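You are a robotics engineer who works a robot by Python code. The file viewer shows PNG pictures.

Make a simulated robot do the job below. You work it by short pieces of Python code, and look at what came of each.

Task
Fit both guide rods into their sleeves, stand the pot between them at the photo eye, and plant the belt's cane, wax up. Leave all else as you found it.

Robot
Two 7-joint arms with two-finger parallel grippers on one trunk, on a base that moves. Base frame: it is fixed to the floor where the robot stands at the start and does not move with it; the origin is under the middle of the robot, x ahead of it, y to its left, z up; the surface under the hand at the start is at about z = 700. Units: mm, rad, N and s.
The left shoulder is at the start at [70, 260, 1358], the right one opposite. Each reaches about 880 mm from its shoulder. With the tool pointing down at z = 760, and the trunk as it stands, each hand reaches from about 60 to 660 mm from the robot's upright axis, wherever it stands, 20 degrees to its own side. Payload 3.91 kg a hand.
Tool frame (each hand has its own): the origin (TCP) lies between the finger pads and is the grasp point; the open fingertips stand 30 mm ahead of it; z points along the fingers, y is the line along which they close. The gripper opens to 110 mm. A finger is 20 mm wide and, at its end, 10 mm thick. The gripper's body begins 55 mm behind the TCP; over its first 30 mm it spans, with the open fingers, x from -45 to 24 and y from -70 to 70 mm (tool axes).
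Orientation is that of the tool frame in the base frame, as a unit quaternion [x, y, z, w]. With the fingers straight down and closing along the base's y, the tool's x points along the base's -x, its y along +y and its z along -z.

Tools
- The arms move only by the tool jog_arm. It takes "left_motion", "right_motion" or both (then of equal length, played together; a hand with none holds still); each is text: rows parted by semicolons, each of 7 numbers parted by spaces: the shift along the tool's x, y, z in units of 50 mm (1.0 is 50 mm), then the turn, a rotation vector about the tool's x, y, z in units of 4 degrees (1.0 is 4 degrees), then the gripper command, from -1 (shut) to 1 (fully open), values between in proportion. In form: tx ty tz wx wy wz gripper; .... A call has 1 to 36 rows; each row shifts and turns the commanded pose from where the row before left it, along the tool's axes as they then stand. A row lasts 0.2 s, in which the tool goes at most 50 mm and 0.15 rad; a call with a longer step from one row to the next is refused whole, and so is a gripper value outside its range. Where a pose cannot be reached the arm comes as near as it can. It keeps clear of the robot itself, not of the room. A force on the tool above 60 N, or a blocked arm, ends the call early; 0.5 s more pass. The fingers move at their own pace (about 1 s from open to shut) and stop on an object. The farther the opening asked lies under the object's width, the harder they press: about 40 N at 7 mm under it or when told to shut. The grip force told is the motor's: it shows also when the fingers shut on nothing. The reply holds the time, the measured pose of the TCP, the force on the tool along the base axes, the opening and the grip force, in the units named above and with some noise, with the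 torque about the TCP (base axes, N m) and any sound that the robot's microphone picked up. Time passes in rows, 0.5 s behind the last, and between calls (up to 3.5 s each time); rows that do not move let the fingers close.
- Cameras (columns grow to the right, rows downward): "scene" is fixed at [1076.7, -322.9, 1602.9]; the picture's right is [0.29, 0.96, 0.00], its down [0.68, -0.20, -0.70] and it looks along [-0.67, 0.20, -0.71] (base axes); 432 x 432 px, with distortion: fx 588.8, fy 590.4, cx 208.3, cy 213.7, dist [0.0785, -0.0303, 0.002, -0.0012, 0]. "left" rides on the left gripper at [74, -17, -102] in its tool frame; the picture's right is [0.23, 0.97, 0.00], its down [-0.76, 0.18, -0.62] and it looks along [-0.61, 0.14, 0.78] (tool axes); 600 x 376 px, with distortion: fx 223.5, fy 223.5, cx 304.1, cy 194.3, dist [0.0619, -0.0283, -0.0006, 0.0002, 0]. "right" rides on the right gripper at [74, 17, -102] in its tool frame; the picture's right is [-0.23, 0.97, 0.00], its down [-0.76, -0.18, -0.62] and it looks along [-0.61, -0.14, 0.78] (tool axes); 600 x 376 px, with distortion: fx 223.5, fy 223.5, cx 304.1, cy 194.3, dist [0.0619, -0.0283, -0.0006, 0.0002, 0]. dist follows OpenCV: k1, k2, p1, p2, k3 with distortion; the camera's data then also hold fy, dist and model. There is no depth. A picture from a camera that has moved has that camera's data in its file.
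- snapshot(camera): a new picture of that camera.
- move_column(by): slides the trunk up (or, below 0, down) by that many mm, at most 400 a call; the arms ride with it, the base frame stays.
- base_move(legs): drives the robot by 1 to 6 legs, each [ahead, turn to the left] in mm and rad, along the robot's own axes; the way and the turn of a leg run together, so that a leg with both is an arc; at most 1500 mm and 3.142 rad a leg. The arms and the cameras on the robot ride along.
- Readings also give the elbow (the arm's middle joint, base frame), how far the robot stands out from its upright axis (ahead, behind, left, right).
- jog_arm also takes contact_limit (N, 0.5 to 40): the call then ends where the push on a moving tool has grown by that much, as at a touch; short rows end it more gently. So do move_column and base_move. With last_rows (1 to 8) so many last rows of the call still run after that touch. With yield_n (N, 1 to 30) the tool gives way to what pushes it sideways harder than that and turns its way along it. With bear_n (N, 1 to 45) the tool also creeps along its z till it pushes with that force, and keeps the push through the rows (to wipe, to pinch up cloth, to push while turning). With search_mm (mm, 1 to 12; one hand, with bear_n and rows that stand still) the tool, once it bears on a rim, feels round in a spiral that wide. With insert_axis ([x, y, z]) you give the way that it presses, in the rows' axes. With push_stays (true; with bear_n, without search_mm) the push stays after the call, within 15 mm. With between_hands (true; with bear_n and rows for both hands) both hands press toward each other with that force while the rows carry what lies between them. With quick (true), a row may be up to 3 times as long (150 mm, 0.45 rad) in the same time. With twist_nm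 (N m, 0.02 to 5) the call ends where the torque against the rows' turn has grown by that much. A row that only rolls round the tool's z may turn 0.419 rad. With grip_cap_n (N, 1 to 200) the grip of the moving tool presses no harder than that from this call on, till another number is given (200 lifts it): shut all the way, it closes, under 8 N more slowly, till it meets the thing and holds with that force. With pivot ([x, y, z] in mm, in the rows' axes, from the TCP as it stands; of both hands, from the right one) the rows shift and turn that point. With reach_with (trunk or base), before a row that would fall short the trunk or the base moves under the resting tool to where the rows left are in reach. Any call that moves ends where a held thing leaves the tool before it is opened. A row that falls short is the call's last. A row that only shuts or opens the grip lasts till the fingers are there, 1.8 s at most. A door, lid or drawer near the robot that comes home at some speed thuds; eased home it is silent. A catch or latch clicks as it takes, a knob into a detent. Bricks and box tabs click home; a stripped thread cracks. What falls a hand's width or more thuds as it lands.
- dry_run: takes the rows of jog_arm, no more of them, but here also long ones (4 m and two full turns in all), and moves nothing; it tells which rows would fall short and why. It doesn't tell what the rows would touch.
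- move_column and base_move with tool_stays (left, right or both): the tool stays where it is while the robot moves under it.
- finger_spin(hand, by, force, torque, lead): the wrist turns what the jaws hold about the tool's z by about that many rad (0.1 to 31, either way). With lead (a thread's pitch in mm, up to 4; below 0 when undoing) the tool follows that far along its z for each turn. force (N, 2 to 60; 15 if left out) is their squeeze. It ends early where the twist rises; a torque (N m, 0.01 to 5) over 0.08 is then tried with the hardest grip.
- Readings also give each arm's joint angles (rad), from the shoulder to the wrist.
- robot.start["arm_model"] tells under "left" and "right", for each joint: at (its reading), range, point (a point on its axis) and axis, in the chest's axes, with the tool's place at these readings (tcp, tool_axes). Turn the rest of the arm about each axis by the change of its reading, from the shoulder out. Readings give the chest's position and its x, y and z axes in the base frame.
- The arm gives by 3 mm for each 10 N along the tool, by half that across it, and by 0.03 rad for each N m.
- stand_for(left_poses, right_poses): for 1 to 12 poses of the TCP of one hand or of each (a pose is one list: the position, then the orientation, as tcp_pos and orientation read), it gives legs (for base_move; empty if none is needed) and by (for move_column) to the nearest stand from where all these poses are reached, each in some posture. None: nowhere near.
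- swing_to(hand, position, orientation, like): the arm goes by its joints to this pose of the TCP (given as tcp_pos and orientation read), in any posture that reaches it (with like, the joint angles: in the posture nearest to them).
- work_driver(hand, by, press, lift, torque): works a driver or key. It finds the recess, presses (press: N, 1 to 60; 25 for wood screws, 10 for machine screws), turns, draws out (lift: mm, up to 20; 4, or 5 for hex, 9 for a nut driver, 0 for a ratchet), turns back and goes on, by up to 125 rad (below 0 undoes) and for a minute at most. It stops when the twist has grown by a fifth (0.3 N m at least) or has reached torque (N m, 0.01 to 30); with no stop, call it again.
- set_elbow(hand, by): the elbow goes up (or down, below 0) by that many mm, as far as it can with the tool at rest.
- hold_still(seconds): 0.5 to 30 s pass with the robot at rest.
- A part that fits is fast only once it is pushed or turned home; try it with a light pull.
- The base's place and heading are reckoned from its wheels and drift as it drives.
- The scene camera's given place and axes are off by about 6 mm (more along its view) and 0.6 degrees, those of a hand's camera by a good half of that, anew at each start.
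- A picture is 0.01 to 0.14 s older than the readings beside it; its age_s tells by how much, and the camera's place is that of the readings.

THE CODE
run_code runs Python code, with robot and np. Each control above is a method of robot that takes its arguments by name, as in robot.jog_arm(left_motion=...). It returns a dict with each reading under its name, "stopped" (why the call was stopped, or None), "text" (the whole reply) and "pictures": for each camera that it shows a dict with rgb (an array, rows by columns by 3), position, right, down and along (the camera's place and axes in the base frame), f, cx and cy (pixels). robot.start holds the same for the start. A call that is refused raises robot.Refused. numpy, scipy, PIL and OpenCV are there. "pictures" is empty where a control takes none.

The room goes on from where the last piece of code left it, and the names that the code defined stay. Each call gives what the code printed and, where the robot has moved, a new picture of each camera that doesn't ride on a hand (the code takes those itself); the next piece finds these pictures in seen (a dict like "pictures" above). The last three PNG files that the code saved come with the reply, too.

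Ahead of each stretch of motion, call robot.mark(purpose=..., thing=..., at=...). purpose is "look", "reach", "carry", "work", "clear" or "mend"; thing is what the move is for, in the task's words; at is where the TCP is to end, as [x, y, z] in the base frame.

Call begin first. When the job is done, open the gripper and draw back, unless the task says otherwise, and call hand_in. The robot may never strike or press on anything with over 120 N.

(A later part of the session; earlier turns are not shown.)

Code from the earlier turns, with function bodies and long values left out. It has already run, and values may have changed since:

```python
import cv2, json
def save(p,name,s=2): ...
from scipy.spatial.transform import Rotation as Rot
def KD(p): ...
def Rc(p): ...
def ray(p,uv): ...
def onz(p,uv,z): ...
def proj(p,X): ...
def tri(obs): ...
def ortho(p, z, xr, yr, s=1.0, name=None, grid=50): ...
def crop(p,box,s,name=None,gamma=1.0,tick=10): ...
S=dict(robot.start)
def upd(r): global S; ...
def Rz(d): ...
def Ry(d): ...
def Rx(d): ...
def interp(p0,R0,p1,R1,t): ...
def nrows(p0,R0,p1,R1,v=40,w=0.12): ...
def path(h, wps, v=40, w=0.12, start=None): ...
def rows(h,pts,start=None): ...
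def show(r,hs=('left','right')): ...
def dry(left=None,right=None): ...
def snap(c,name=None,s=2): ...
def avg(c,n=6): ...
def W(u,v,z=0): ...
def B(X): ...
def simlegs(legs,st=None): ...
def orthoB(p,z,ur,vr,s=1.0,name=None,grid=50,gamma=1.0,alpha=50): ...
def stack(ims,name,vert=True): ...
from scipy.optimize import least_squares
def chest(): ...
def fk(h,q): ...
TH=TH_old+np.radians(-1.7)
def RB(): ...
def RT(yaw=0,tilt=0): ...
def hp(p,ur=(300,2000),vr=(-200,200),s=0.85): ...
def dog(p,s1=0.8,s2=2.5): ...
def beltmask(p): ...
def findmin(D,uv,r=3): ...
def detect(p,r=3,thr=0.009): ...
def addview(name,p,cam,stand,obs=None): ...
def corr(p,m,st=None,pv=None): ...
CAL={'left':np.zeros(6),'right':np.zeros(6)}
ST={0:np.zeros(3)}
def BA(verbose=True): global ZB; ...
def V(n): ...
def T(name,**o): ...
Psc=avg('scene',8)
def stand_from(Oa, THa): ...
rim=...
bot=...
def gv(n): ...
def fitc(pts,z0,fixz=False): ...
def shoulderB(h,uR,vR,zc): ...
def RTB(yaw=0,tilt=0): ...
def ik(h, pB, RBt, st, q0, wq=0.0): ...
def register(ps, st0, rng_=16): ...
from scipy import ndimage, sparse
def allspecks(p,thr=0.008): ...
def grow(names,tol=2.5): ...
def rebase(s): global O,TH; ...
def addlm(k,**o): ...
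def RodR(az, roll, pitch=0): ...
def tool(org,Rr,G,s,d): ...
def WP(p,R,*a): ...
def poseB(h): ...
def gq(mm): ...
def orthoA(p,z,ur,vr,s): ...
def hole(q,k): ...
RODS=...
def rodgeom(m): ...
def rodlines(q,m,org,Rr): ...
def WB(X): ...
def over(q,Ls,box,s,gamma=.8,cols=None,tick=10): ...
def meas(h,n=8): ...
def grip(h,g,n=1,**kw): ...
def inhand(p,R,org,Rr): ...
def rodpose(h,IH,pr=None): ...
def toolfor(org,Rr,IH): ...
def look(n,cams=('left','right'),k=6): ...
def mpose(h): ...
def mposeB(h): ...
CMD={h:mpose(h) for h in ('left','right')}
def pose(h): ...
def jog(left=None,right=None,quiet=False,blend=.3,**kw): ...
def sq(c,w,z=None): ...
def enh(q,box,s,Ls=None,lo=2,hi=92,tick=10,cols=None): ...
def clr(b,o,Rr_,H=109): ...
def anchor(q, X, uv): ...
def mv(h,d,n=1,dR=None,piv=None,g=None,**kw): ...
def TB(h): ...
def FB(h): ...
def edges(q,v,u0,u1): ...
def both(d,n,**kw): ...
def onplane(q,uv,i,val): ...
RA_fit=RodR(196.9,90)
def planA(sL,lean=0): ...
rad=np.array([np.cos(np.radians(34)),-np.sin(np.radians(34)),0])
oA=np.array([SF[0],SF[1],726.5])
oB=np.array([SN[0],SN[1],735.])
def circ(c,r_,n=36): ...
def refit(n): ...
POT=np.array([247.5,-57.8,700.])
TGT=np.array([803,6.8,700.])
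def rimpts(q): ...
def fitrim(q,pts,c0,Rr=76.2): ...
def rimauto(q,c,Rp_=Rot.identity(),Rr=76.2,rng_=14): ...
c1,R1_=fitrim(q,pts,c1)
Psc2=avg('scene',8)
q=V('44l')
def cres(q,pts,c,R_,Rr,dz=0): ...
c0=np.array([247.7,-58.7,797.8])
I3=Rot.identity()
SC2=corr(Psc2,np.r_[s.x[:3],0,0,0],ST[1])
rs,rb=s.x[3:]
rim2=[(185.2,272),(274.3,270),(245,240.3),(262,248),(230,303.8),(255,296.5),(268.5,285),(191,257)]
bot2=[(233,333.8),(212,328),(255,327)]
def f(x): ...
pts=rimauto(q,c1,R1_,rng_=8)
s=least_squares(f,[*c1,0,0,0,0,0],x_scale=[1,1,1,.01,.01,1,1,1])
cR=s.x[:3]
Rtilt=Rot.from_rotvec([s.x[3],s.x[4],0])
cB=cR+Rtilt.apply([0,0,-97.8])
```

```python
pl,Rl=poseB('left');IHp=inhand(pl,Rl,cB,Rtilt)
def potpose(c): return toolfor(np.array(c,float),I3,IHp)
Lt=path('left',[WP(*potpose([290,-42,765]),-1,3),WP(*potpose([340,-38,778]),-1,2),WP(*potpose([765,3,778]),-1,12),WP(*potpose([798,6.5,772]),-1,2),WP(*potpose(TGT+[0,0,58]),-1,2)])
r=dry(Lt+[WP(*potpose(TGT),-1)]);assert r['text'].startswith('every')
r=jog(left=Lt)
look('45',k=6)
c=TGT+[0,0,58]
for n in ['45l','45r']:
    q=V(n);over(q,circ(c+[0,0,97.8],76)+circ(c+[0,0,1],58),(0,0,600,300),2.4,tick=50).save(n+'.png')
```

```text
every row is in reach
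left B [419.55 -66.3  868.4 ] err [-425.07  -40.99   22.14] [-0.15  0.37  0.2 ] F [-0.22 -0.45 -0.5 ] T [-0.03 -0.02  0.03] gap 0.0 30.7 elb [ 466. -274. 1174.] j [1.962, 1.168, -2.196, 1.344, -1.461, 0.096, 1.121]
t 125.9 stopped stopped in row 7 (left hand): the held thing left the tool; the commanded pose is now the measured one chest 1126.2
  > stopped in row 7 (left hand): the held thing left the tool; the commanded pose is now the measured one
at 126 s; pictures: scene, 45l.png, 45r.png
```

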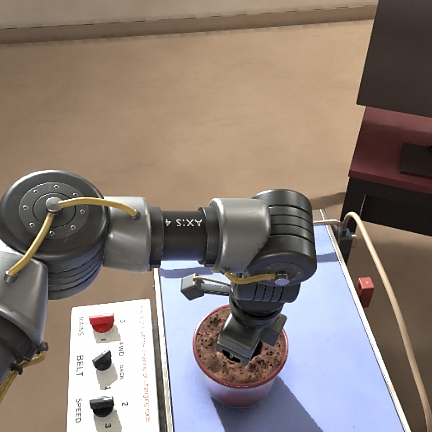

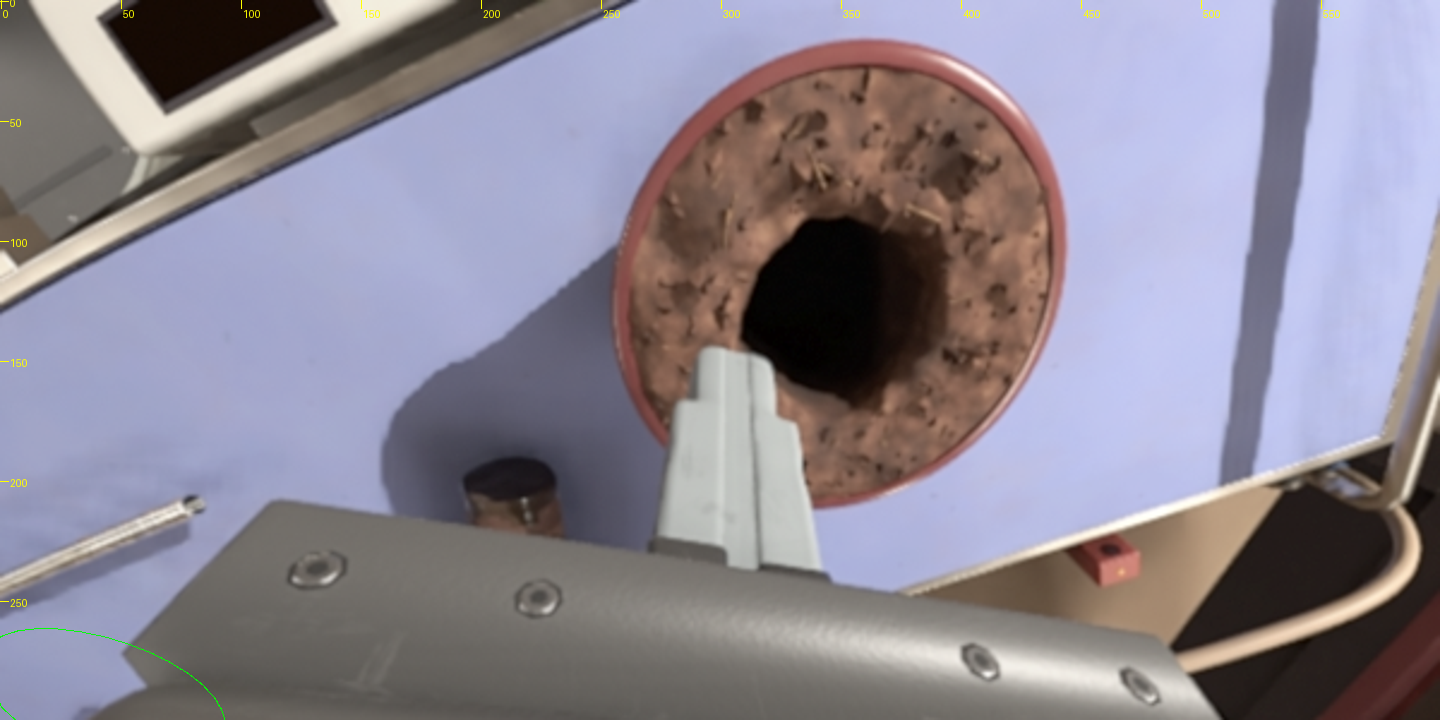

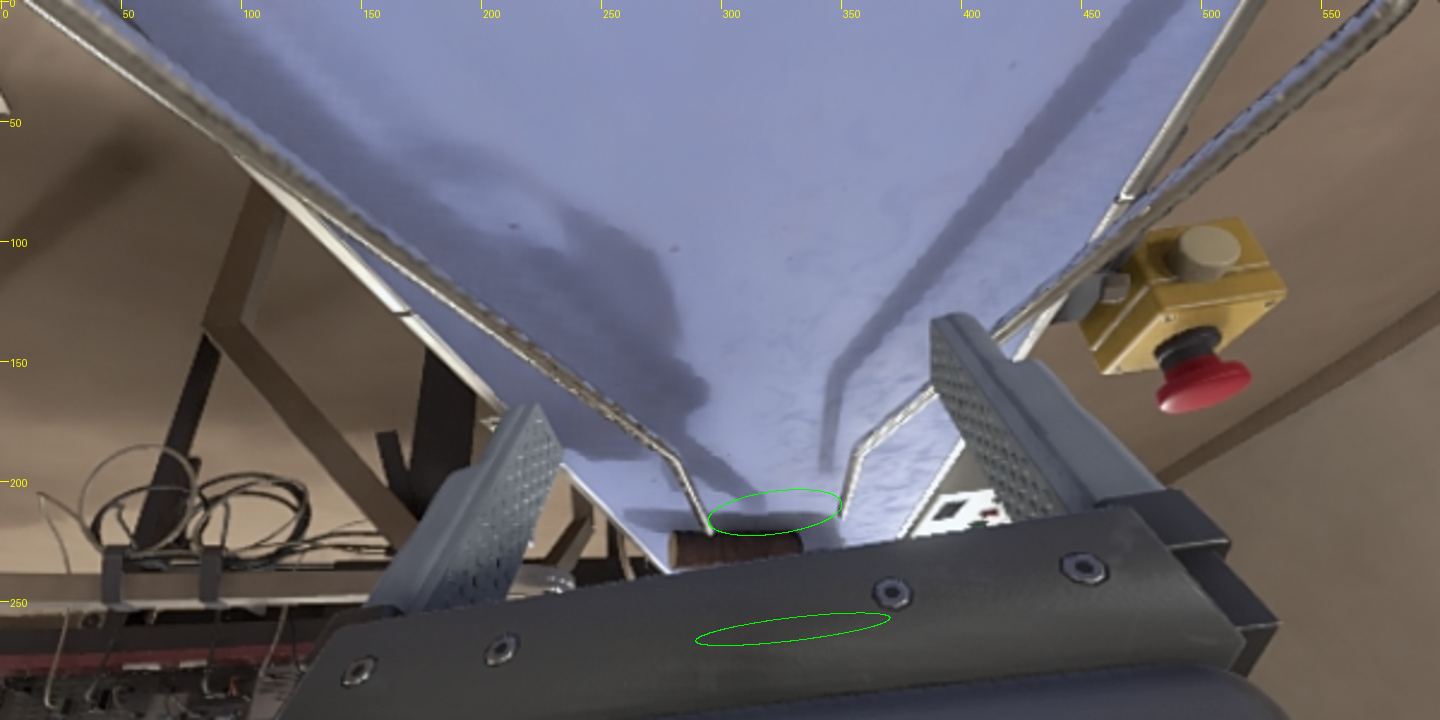

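```python
look('46',('left',),k=6);Psc3=avg('scene',8);q=V('46l')
c=B(onz(q,(345,125),797.5));pts=rimauto(q,c,rng_=16);print(len(pts));c,Rt_=fitrim(q,pts,c)
POT=np.array([c[0],c[1],700.])
crop(Psc3,(150,260,340,432),5).save('s.png')
print('column',[B(onz(V('14r'),uv,200))[:2]-[1062,-507] for uv in [(452,52),(500,54),(415,129)]])
def two(c,d=91.5,dz=94,tilt=45): 
    c=np.array(c,float);return (c+[-d,0,dz],RTB(-90,tilt)),(c+[d,0,dz],RTB(90,tilt))
for uR,vR in [(600,-540),(640,-540)]:
    off=np.array([1062-uR,-507-vR,0.])
    pl,Rl=poseB('left');p,R=poseB('right')
    seq=[two(POT+off+[0,0,110],130),two(POT+off,115),two(POT+off),two(POT+off+[0,0,75]),two((POT+TGT)/2+off+[0,0,75]),two(TGT+off+[0,0,75]),two(TGT+off),two(TGT+off,125)]
    Lt=path('left',[WP(pl+[30,0,40],Rl,0,2),WP(*seq[0][0],gq(60),10)]+[WP(*s_[0],gq(60),2) for s_ in seq[1:]])
    Rt=path('right',[WP(*seq[0][1],gq(60),12)]+[WP(*s_[1],gq(60),2) for s_ in seq[1:]])
    print(uR,vR);dry(Lt,Rt)
```

```text
38
[376.58 -56.71 797.31] [-0.15  0.33] 0.1948571284747995
column [array([ 92.68, -89.91]), array([  89.85, -228.93]), array([-148.76,  -92.09])]
600 -540
every row is in reach
640 -540
every row is in reach
at 126 s; pictures: scene, s.png
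```

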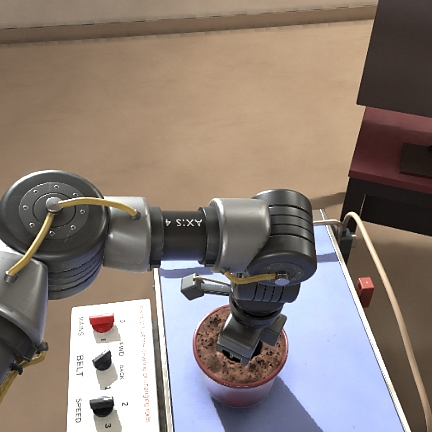

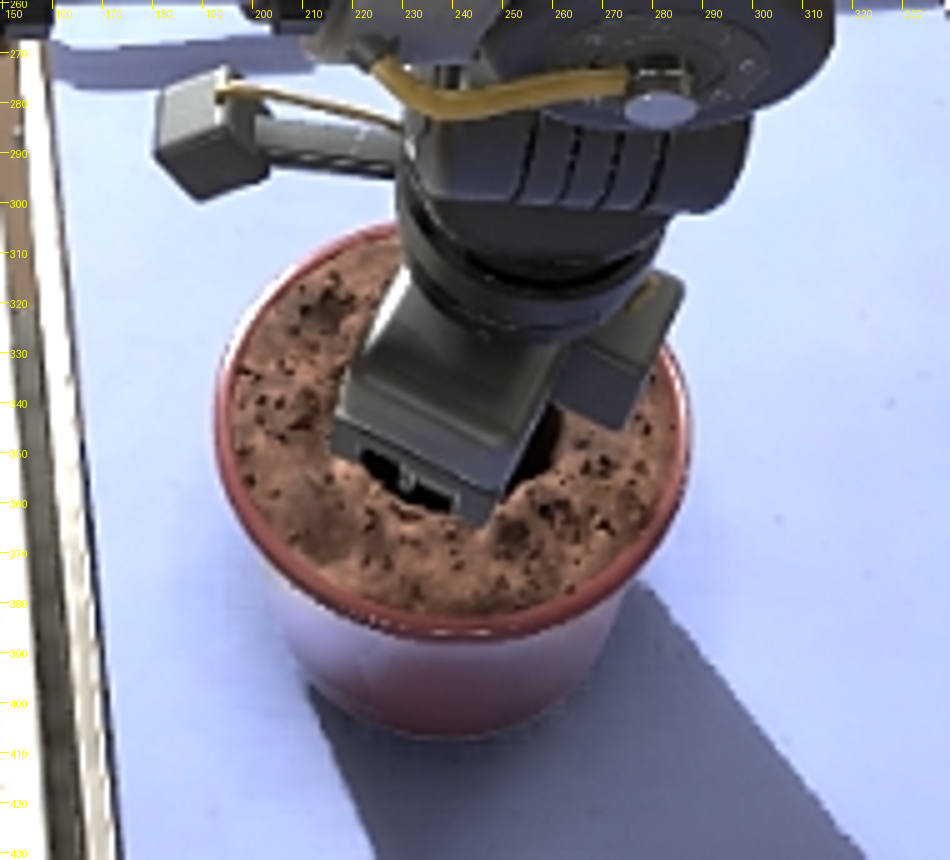

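```python
uR,vR=615,-540
off=np.array([1062-uR,-507-vR,0.])
robot.mark(purpose='mend',thing='pot (take it with both hands)',at=list(W(*two(POT)[0][0])))
pl,Rl=poseB('left');s0=two(POT+off+[0,0,115],135)
Lt=path('left',[WP(pl+[30,0,40],Rl,gq(60),2),WP(*s0[0],gq(60),11)])
Rt=path('right',[WP(*s0[1],gq(60),13)])
r=jog(Lt,Rt)
assert not r['stopped'] and min(r['left_tcp_pos'][2],r['right_tcp_pos'][2])>895
legs=[[-150,1.583],[475,0],[100,-1.571]]
simlegs(legs)
r=upd(robot.base_move(legs=legs));show(r)
for h in CMD: CMD[h]=mpose(h)
x,y,hd=S['robot x, y, heading'];print(B([x,y,0]),np.degrees(hd-TH),poseB('left')[0],poseB('right')[0])
P47={c:avg(c,8) for c in ['left','right']}
for c in P47: save(P47[c],c+'.png',2.4)
```

```text
left B [690.58 -22.92 909.4 ] err [1.99 0.79 0.4 ] [ 0.03 -0.14 -0.15] F [0.  0.  0.7] T [ 0.04  0.04 -0.01] gap 60.0 0.1 elb [ 465. -272. 1167.] j [1.892, 1.178, -2.103, 1.705, -0.833, 0.747, 0.719]
right B [959.8  -25.63 909.1 ] err [ 1.21 -1.91  0.1 ] [ 0.01 -0.26  0.48] F [-0.39 -0.07  0.3 ] T [-0.01 -0.01 -0.01] gap 59.9 0.0 elb [1381.  -68. 1114.] j [1.545, 0.225, -1.641, 1.761, -0.721, 0.005, 1.508]
t 129.2 stopped None chest 1128.1
[1158.62 -607.09] 180.2
[ 683.63 -608.55] 180.2
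[ 619.78 -545.08] 90.2
t 139.8 stopped: None
left pos [489.2, -134.8, 908.9] q [0.078, 0.92, -0.034, 0.383] F [-0.4, 0.0, -0.1] T [0.01, -0.01, 0.02] gap 60.0 gf 0.1 elbow [227.6, -341.3, 1163.1] j [1.885, 1.18, -2.1, 1.703, -0.834, 0.749, 0.719]
right pos [755.9, -183.9, 907.2] q [0.92, -0.073, -0.384, -0.03] F [-0.1, 1.3, -0.8] T [-0.01, 0.02, -0.03] gap 59.9 gf 0.0 elbow [1162.0, -291.8, 1113.0] j [1.538, 0.229, -1.635, 1.759, -0.716, 0.007, 1.503]
base [778.3, -678.1, 1.399] chest [775.9, -677.0, 1128.8]
[ 616.4  -552.84    0.  ] 90.56545391369964 [233.9  -70.71 908.9 ] [505.08 -70.82 907.2 ]
at 140 s; pictures: scene, left.png, right.png
```

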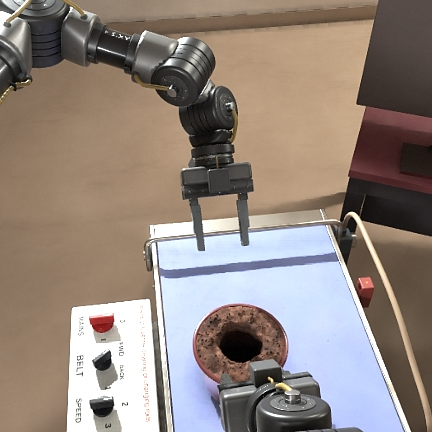

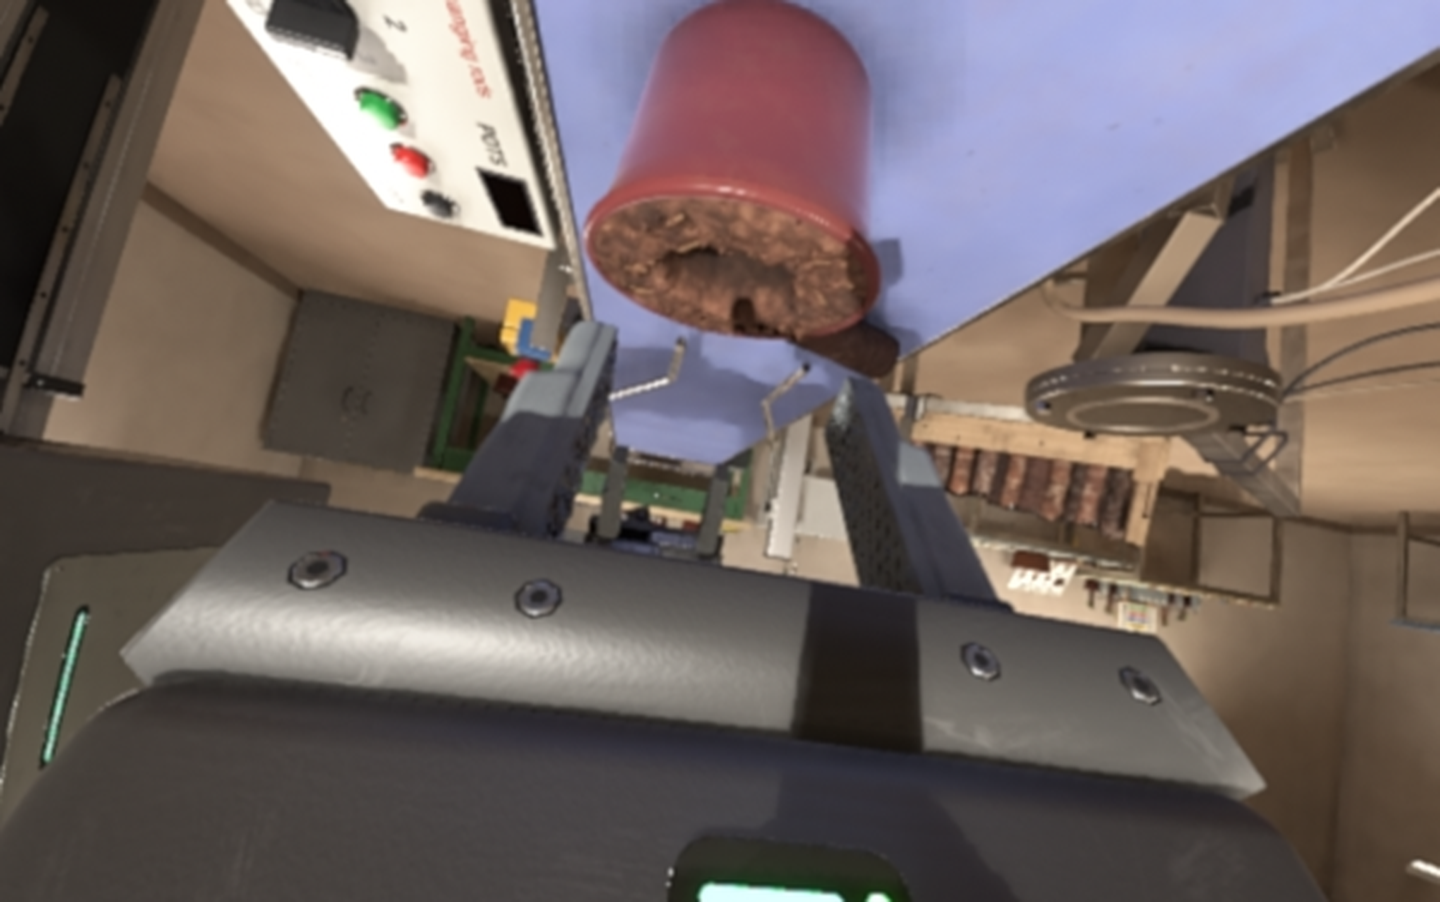

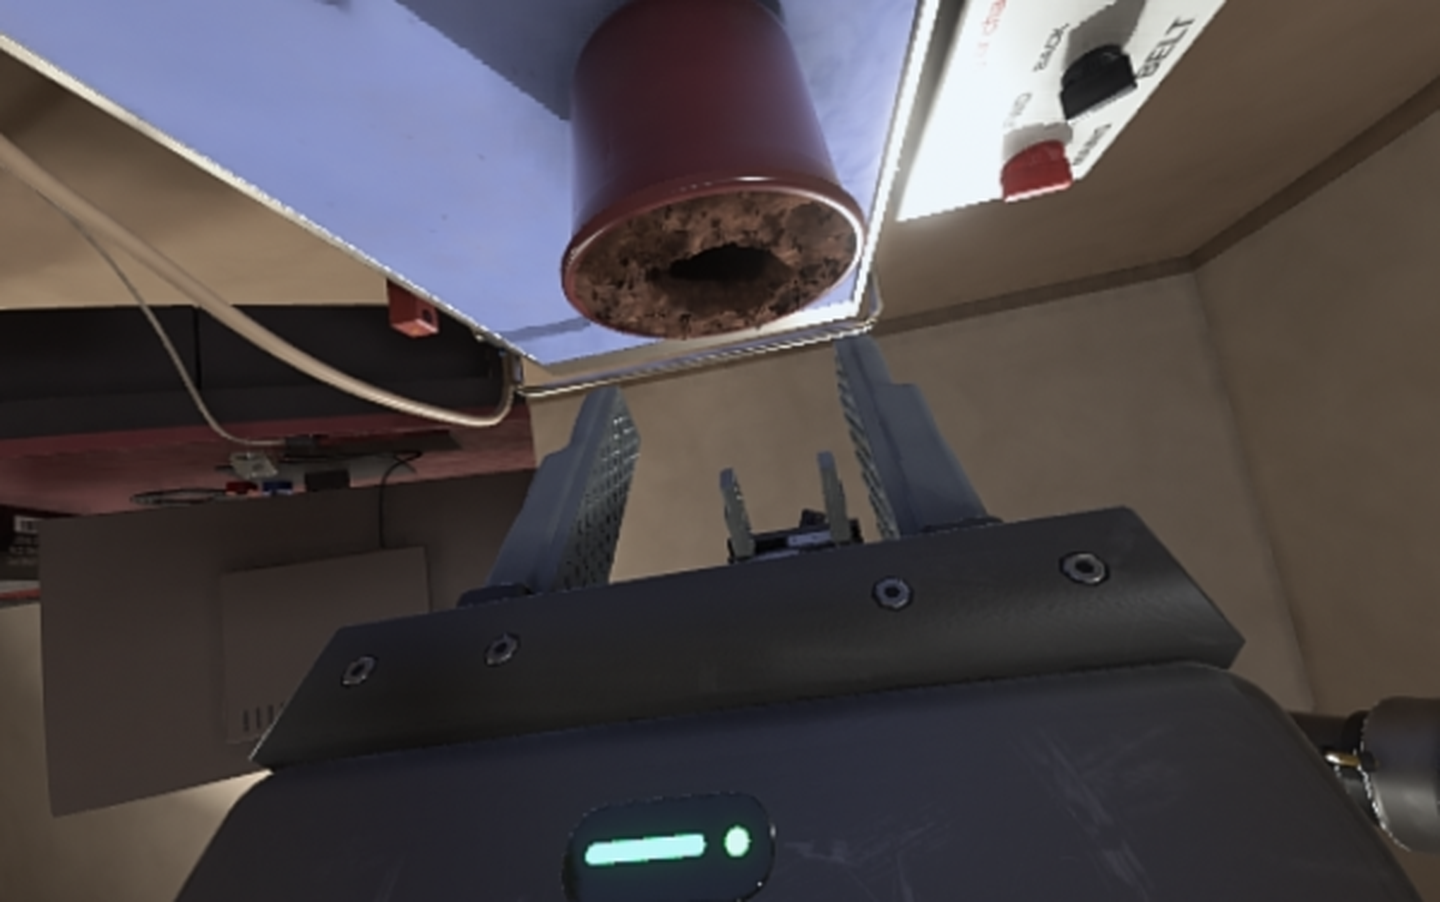

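```python
def blueedge(q,v0,us,sgn):
    a=cv2.GaussianBlur(q['rgb'].astype(np.float32),(0,0),.6);bl=a[...,2]-a[...,0];out=[]
    for u in us:
        vs=v0+sgn*np.arange(-25,20,.25);uv=proj(q,WB(np.stack([np.full(len(vs),u),vs,np.full(len(vs),700)],1)))
        if not np.isfinite(uv).all() or uv.min()<1 or uv[:,0].max()>598: continue
        pr=ndimage.map_coordinates(bl,[uv[:,1],uv[:,0]],order=1)
        if pr[0]<25 or pr.min()>5: continue
        out.append(tuple(uv[np.nonzero(pr<pr[:10].mean()*.45)[0][0]]))
    return out
print('old far edge',[[B(onz(V(n),uv,700))[:2].round(1).tolist() for uv in blueedge(V(n),179,us,1)] for n,us in [('46l',[200,300,400]),('5l',[450,700,1000]),('6l',[650,800,1000])]])
q0={c:corr(P47[c],CAL[c],np.zeros(3)) for c in P47}
rp={c:[p_ for p_ in rimauto(q0[c],POT+[0,0,97.5],rng_=9) if p_[1]>100] for c in q0}
ed={'left':blueedge(q0['left'],179,range(300,640,40),1),'right':blueedge(q0['right'],179,range(40,480,40),1)}
print({c:(len(rp[c]),len(ed[c])) for c in rp})
def f(x):
    qs={c:corr(P47[c],CAL[c],x[:3]) for c in P47};r=[]
    for c in qs:
        ring=proj(qs[c],WB(np.array([a for a,b in circ(POT+[0,0,97.5],76.2,720)])))
        r+=[np.linalg.norm(ring-p_,axis=1).min() for p_ in rp[c] if p_[1]<128]
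        r+=[(B(onz(qs[c],uv,700))[1]-x[3])*.4 for uv in ed[c]]
    r+=list((proj(qs['left'],W(685.2,-64.5,730.2))[0]-[283.3,143])*2)
    return r
s=least_squares(f,[0,0,0,179],x_scale=[1,1,.002,1]);print(s.x,np.degrees(s.x[2]),s.fun)
ST[5]=s.x[:3]
for c in P47: addview('47'+c[0],P47[c],c,5,{})
Ls=rodlines(V('47l'),RODS['A'],oA,RA_fit)+rodlines(V('47l'),RODS['B'],oB,RodR(154.1,90,-.6))+circ(POT+[0,0,97.5],76)+circ(POT+[0,0,1],58)
stack([over(V('47l'),Ls,(220,0,400,200),4),over(V('47r'),Ls,(210,0,390,200),4)],'a.png',False)
```

```text
old far edge [[[200.0, 180.5], [300.0, 180.5], [400.0, 163.0]], [[450.0, 178.8], [700.0, 180.5], [1000.0, 179.2]], [[650.0, 180.5], [800.0, 179.3], [1000.0, 179.3]]]
{'left': (28, 9), 'right': (14, 10)}
[  4.17  17.62   0.01 183.07] 0.839232022085248 [ 1.13  0.52  0.03  0.43  0.24  0.16  0.22  0.14  0.97  0.15  0.78  0.95  1.09  1.39  0.03 -0.04 -0.2  -0.17 -0.24 -0.7  -0.47 -0.83 -0.5   1.03  0.71  0.25
  0.33  0.79  0.84  0.55  0.04  0.17  0.61  0.34  0.08  0.31  0.24  0.28  0.41  0.65 -0.45 -3.19]
at 140 s; pictures: a.png
```

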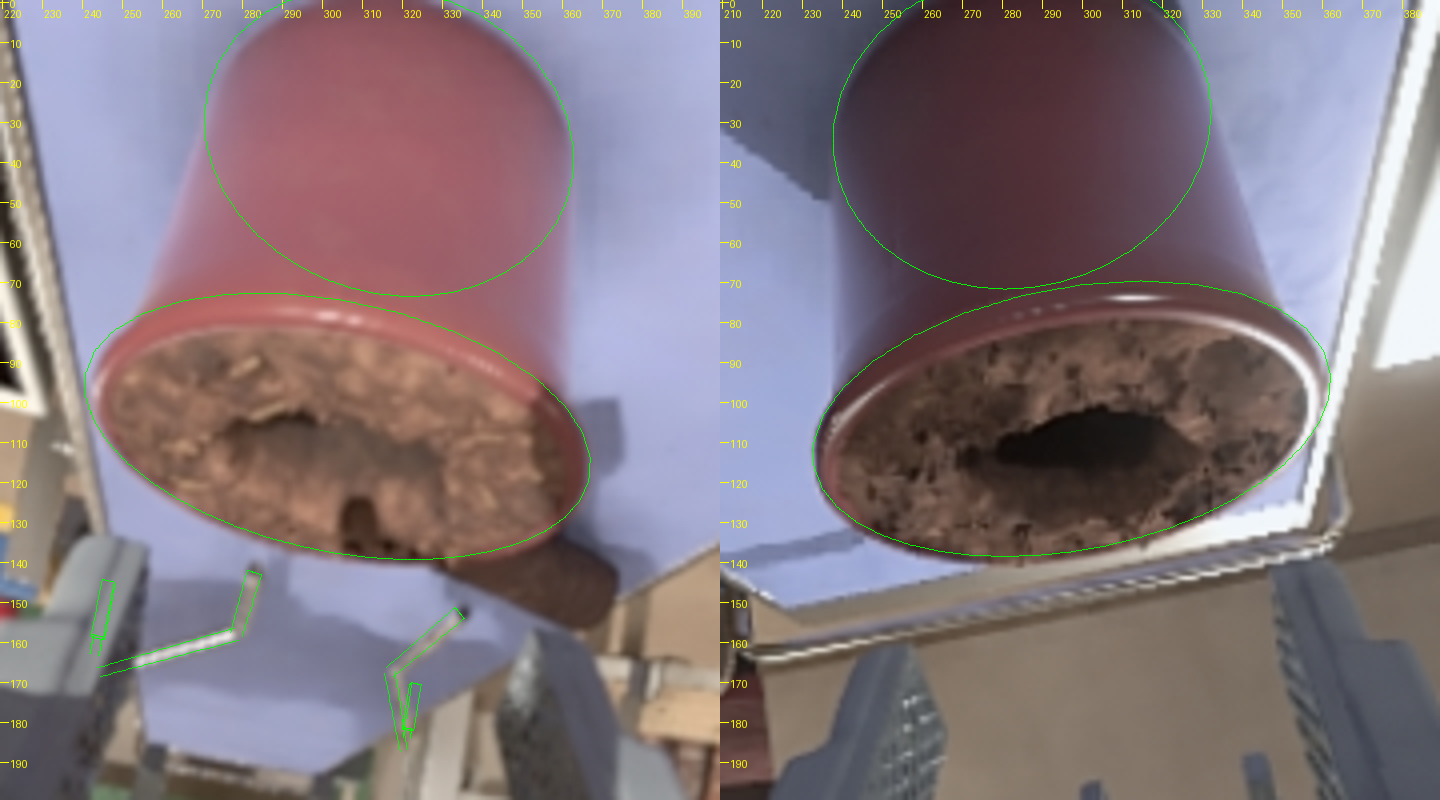

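```python
rebase(5)
print(poseB('left')[0],poseB('right')[0])
robot.mark(purpose='mend',thing='pot (cradle it under the rim)',at=list(W(*two(POT)[0][0])))
def twopath(seq):
    return (path('left',[WP(*s_[0],gq(60),n) for s_,n in seq]),path('right',[WP(*s_[1],gq(60),n) for s_,n in seq]))
Lt,Rt=twopath([(two(POT+[0,0,25],122),4),(two(POT+[0,0,2],106),2),(two(POT,97),1)])
r=dry(Lt,Rt);assert r['text'].startswith('every')
r=jog(Lt,Rt)
look('48',k=6)
Ls=circ(POT+[0,0,97.5],76)+circ(POT+[0,0,1],58)+circ(POT+[0,0,80],70)
stack([over(V('48l'),Ls,(150,30,450,260),2.4,tick=50),over(V('48r'),Ls,(150,30,450,260),2.4,tick=50)],'a.png',False)
```

```text
[235.95 -66.77 908.9 ] [507.11 -62.91 907.2 ]
every row is in reach
left B [279.64 -57.27 794.6 ] err [ 0.06 -0.56  0.6 ] [-0.05 -0.25  0.04] F [-0.12 -0.43 -0.8 ] T [-0.02  0.01  0.01] gap 60.0 0.0 elb [  43. -273. 1112.] j [1.555, 1.044, -2.068, 1.623, -0.59, 0.62, 0.698]
right B [474.87 -56.16 794.1 ] err [1.29 0.55 0.1 ] [-0.24  0.12 -0.09] F [-0.59 -0.12  0.3 ] T [-0.02  0.02 -0.01] gap 59.9 0.0 elb [ 892.  -99. 1034.] j [1.332, 0.12, -1.731, 1.545, -0.592, -0.073, 1.321]
t 141.6 stopped None chest 1129.2
at 142 s; pictures: scene, a.png
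```

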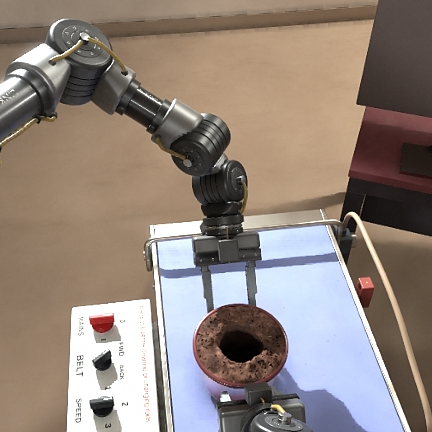

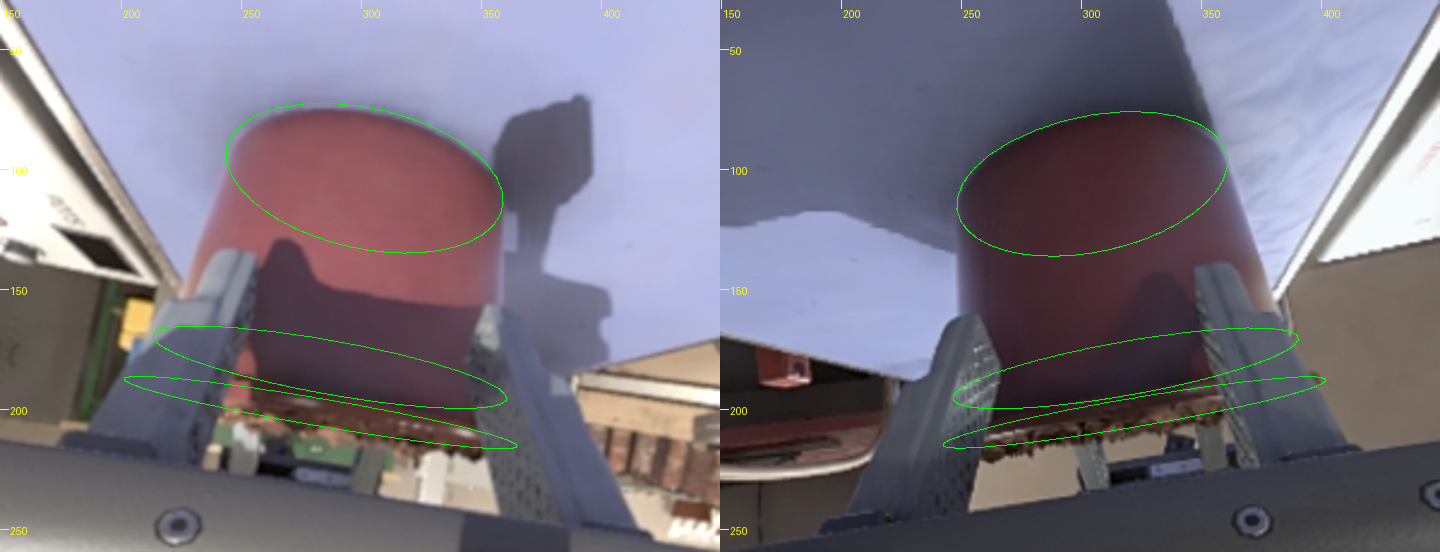

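```python
def carry(steps,**kw):
    a={}
    for h in ('left','right'):
        p,R=poseB(h);wps=[]
        for d,n in steps: p=p+np.array(d,float);wps.append(WP(p,R,None,n))
        a[h]=path(h,wps)
    pr,Rr_=pose('right');mid=(pose('left')[0]+pr)/2
    r=jog(**a,between_hands=True,bear_n=18,pivot=[float(x) for x in Rr_.inv().apply(mid-pr)],**kw)
    print('span',np.linalg.norm(mpose('left')[0]-mpose('right')[0]),'mid',(mposeB('left')[0]+mposeB('right')[0])/2);return r
r=carry([([0,0,0],5)])
assert FB('left')[0]<-10 and FB('right')[0]>10
robot.mark(purpose='carry',thing='pot to the photo eye',at=list(W(*two(TGT)[0][0])))
r=carry([([0,0,12],3)])
look('49',k=6)
c=POT+[0,0,12];Ls=circ(c+[0,0,97.5],76)+circ(c+[0,0,1],58)
stack([over(V('49l'),Ls,(150,30,450,260),2.4,tick=50),over(V('49r'),Ls,(150,30,450,260),2.4,tick=50)],'a.png',False)
```

```text
left B [288.13 -56.39 792.8 ] err [ 8.53  0.48 -1.38] [0.11 0.82 0.62] F [-18.79   0.65  -1.2 ] T [ 0.03  0.3  -0.04] gap 60.6 1.6 elb [  43. -272. 1112.] j [1.553, 1.038, -2.053, 1.649, -0.593, 0.579, 0.723]
right B [465.13 -56.37 794.8 ] err [-8.84  0.18  0.77] [-0.28 -0.44  0.14] F [18.78 -3.2   3.1 ] T [-0.1  -0.2   0.27] gap 60.0 1.0 elb [ 877. -101. 1035.] j [1.333, 0.091, -1.728, 1.511, -0.607, -0.066, 1.323]
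t 142.8 stopped None chest 1129.1
span 177.0062428277602 mid [376.63 -56.38 793.8 ]
left B [288.76 -55.96 804.7 ] err [ 0.63  0.43 -0.1 ] [-0.13 -0.01 -0.3 ] F [-16.98   1.82  -2.5 ] T [ 0.03  0.35 -0.02] gap 60.6 2.4 elb [  42. -274. 1114.] j [1.576, 1.049, -2.044, 1.667, -0.618, 0.581, 0.731]
right B [465.64 -56.88 804.1 ] err [ 0.51 -0.51 -2.7 ] [ 0.06 -0.61  0.  ] F [16.88 -1.84 -2.7 ] T [-0.06 -0.35  0.22] gap 60.2 0.9 elb [ 875.  -99. 1042.] j [1.351, 0.091, -1.716, 1.525, -0.632, -0.068, 1.344]
t 143.9 stopped None chest 1127.8
span 176.87964834881367 mid [377.2  -56.42 804.4 ]
at 144 s; pictures: scene, a.png
```

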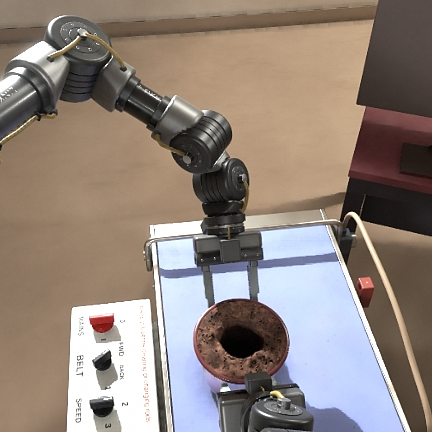

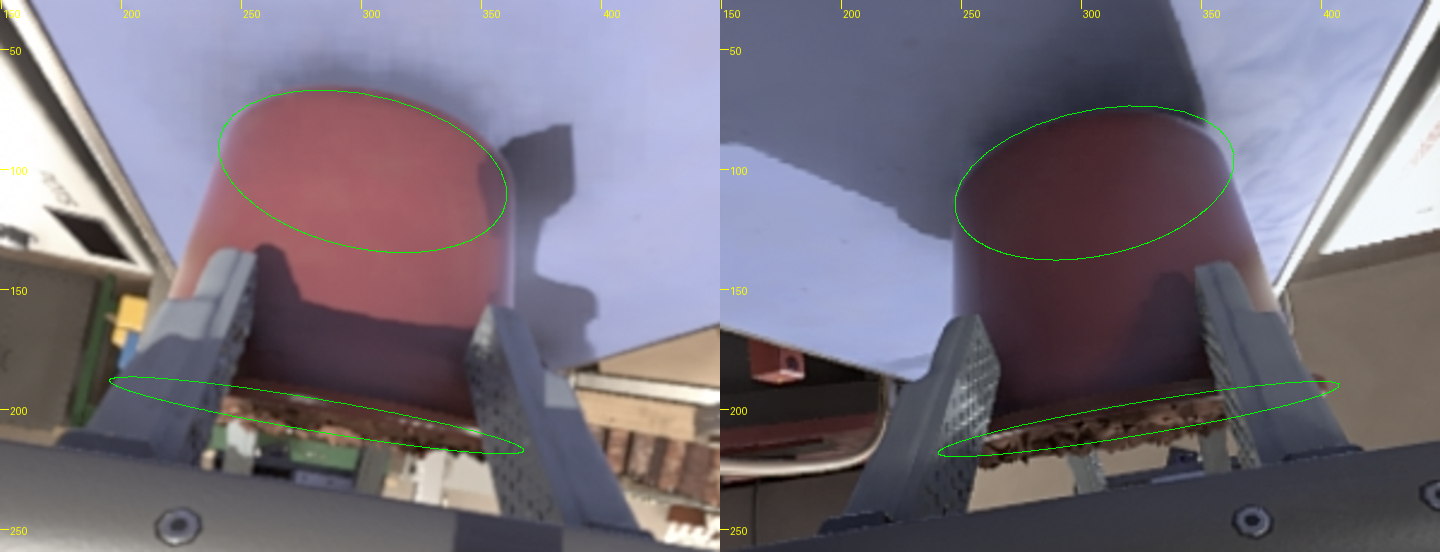

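```python
mid=(mposeB('left')[0]+mposeB('right')[0])/2
d=TGT-mid
steps=[([10,1,28],3),([28,4,24],3),([32,5,8],2),([d[0]-95,d[1]-14.5,0],15),([25,3.5,-10],3)]
r=carry(steps)
look('50',k=6)
mid=(mposeB('left')[0]+mposeB('right')[0])/2
c=mid-[0,0,94];Ls=circ(c+[0,0,97.5],76)+circ(c+[0,0,1],58)+rodlines(V('50l'),RODS['A'],oA,RA_fit)+rodlines(V('50l'),RODS['B'],oB,RodR(154.1,90,-.6))
stack([over(V('50l'),Ls,(150,0,450,260),2.4,tick=50),over(V('50r'),Ls,(150,0,450,260),2.4,tick=50)],'a.png',False)
```

```text
left B [714.02   4.04 859.6 ] err [-0.54 -2.22  4.9 ] [-0.05 -0.16 -0.15] F [-14.02   0.78  -2.1 ] T [ 0.    0.25 -0.07] gap 60.8 1.0 elb [ 319. -109. 1092.] j [1.485, 0.171, -1.709, 1.463, -0.665, 0.161, 1.307]
right B [895.8    2.57 848.4 ] err [ 4.36 -2.77 -5.7 ] [ 0.14  0.53 -0.45] F [14.94 -0.29 -2.7 ] T [ 0.03 -0.18  0.1 ] gap 60.1 1.1 elb [1171. -223. 1095.] j [1.443, 0.97, -1.649, 1.599, -0.876, 0.525, 0.777]
t 149.6 stopped None chest 1129.0
span 182.1292123740726 mid [804.91   3.3  854.  ]
at 150 s; pictures: scene, a.png
```

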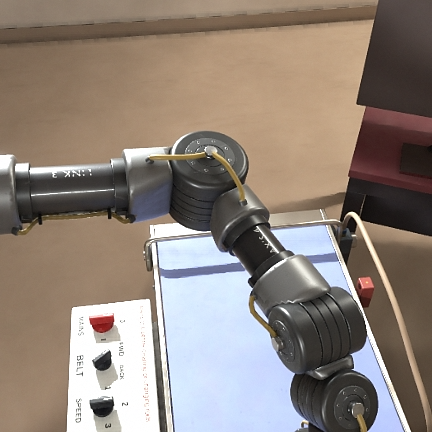

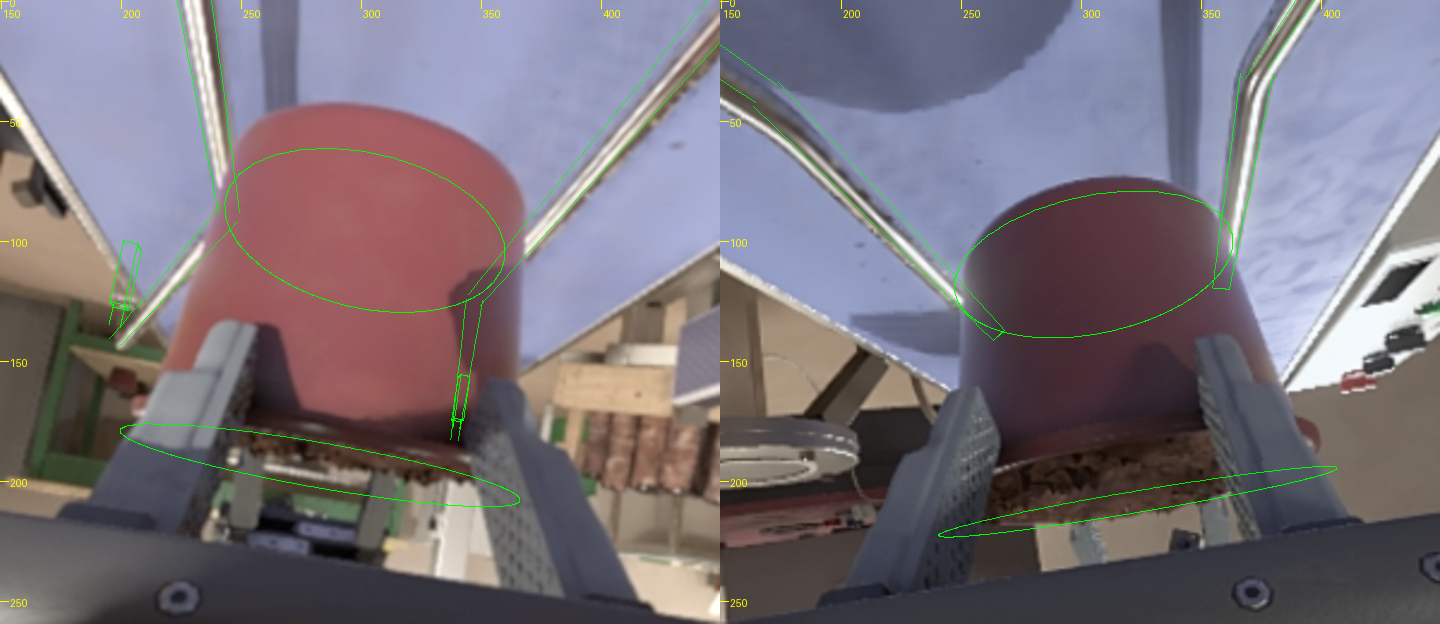

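```python
ob={'50l':[(250,60),(268,46),(292,42),(320,46.5),(350,63),(367,85)],'50r':[(252,105),(270,86),(295,75),(316,72.7),(340,77),(358,91)]}
mid=(mposeB('left')[0]+mposeB('right')[0])/2
def f(x):
    R_=Ry(3.5);return sum([cres(V(n),ob[n],x[:3],R_,57.5) for n in ob],[])
s=least_squares(f,mid-[0,0,100]);print(s.x,s.fun)
drop=s.x[2]-1-700;print(drop)
assert 40<drop<60
a={}
for h,dz in (('left',-5.3),('right',5.3)):
    p,R=poseB(h);a[h]=path(h,[WP(p+[0,7.3-s.x[1],dz-16],R,None,3),WP(p+[0,7.3-s.x[1],dz-drop+6],R,None,3),WP(p+[0,7.3-s.x[1],dz-drop-1],R,None,3)])
pr,Rr_=pose('right');md=(pose('left')[0]+pr)/2
r=jog(**a,between_hands=True,bear_n=18,pivot=[float(x) for x in Rr_.inv().apply(md-pr)])
look('51',k=6)
mid=(mposeB('left')[0]+mposeB('right')[0])/2
c=np.array([mid[0],mid[1],700]);Ls=circ(c+[0,0,97.5],76)+circ(c+[0,0,1],58)+rodlines(V('51l'),RODS['A'],oA,RA_fit)+rodlines(V('51l'),RODS['B'],oB,RodR(154.1,90,-.6))
stack([over(V('51l'),Ls,(150,0,450,260),2.4,tick=50),over(V('51r'),Ls,(150,0,450,260),2.4,tick=50)],'a.png',False)
```

```text
[793.9    4.52 750.78] [-1.4  -0.32  0.66  0.66 -0.89  0.18 -0.76 -0.42  0.66  0.25 -0.47  0.5 ]
49.779317771681576
left B [712.97   7.3  803.7 ] err [-1.06  0.48  0.18] [ 0.04  0.   -0.11] F [-19.14  -0.14  -0.6 ] T [ 0.03  0.18 -0.16] gap 60.8 1.1 elb [ 329. -108. 1055.] j [1.391, 0.145, -1.745, 1.37, -0.616, 0.152, 1.21]
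right B [893.98   6.59 804.4 ] err [-1.82  1.24  1.48] [ 0.11  0.01 -0.04] F [17.    0.63  0.1 ] T [ 0.01 -0.18  0.09] gap 60.4 2.1 elb [1162. -216. 1073.] j [1.36, 0.934, -1.665, 1.527, -0.82, 0.511, 0.716]
t 151.8 stopped None chest 1128.6
at 152 s; pictures: scene, a.png
```

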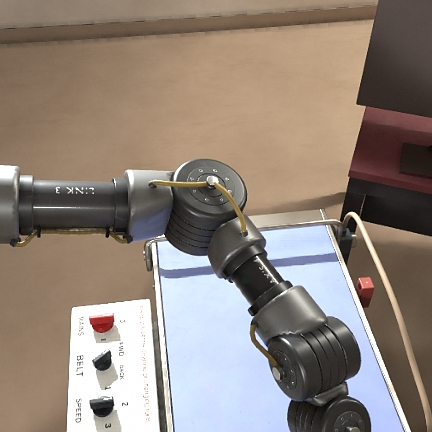

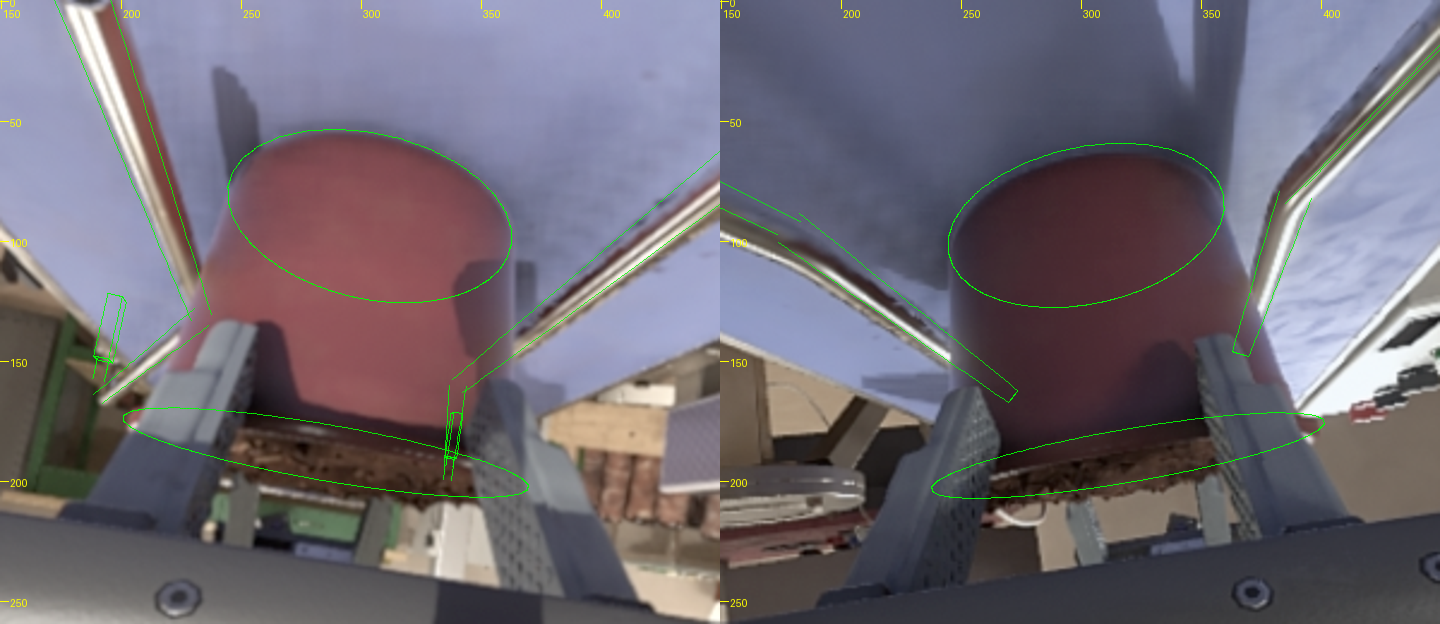

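```python
POT2=np.array([802.5,7.3,700.])
wax=T('wax',v1l=(218.3,45.5),v1r=(384,48.5),v45l=(212,199),v3l=(543,110.5))
butt=T('butt',v1l=(290,91),v6l=(566,116.5),v5l=(510.5,181))
stack([orthoB(V(n),725,(490,680),(-60,180),2.4,grid=20,alpha=40,gamma=.8) for n in ['1l','5l','45l']],'a.png',False)
wax=np.array([548,-14,725.]);ca=np.array([.41,.912,0]);ca/=np.linalg.norm(ca);yawc=np.degrees(np.arctan2(ca[1],ca[0]))-90-180
Rc_=RTB(yawc,-55);gC=wax+ca*31-Rc_.apply([0,0,14]);print(gC,Rc_.apply([0,0,1]))
pl,Rl=poseB('left');p,R=poseB('right')
Lt=path('left',[WP(pl+[-34,0,0],Rl,gq(60),3),WP(pl+[-62,0,35],RTB(-96,38),gq(80),2),WP([600,-5,850],RTB(-150,-5),gq(80),9),WP(gC+[-8,-18,70],Rc_,gq(80),10)])
Rt=path('right',[WP(p+[34,0,0],R,gq(60),3),WP(p+[62,-5,35],R,1,2),WP([915,-105,880],RTB(42,32),1,9),WP([915,-105,880],RTB(42,32),1,10)])
Rf=RTB(-110,35);pF=POT2+[0,0,115+132]-Rf.apply([0,0,14])
L2=path('left',[WP(gC,Rc_,0,1),WP(gC+[0,0,90],Rc_,0,1),WP([640,10,930],RTB(-165,-5),0,4),WP(pF,Rf,0,5),WP(pF-[0,0,105],Rf,0,1)],start=Lt[-1][:2])
r=dry(Lt+L2,Rt+Rt[-1:]*len(L2))
```

```text
wax [550.5  -17.04 725.55] [1.7, 1.2, 0.6, 0.8]
butt [618.72 132.21 726.76] [0.8, 0.0, 0.7]
[556.01   3.81 733.03] [ 0.34  0.75 -0.57]
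every row is in reach
at 152 s; pictures: scene, a.png
```

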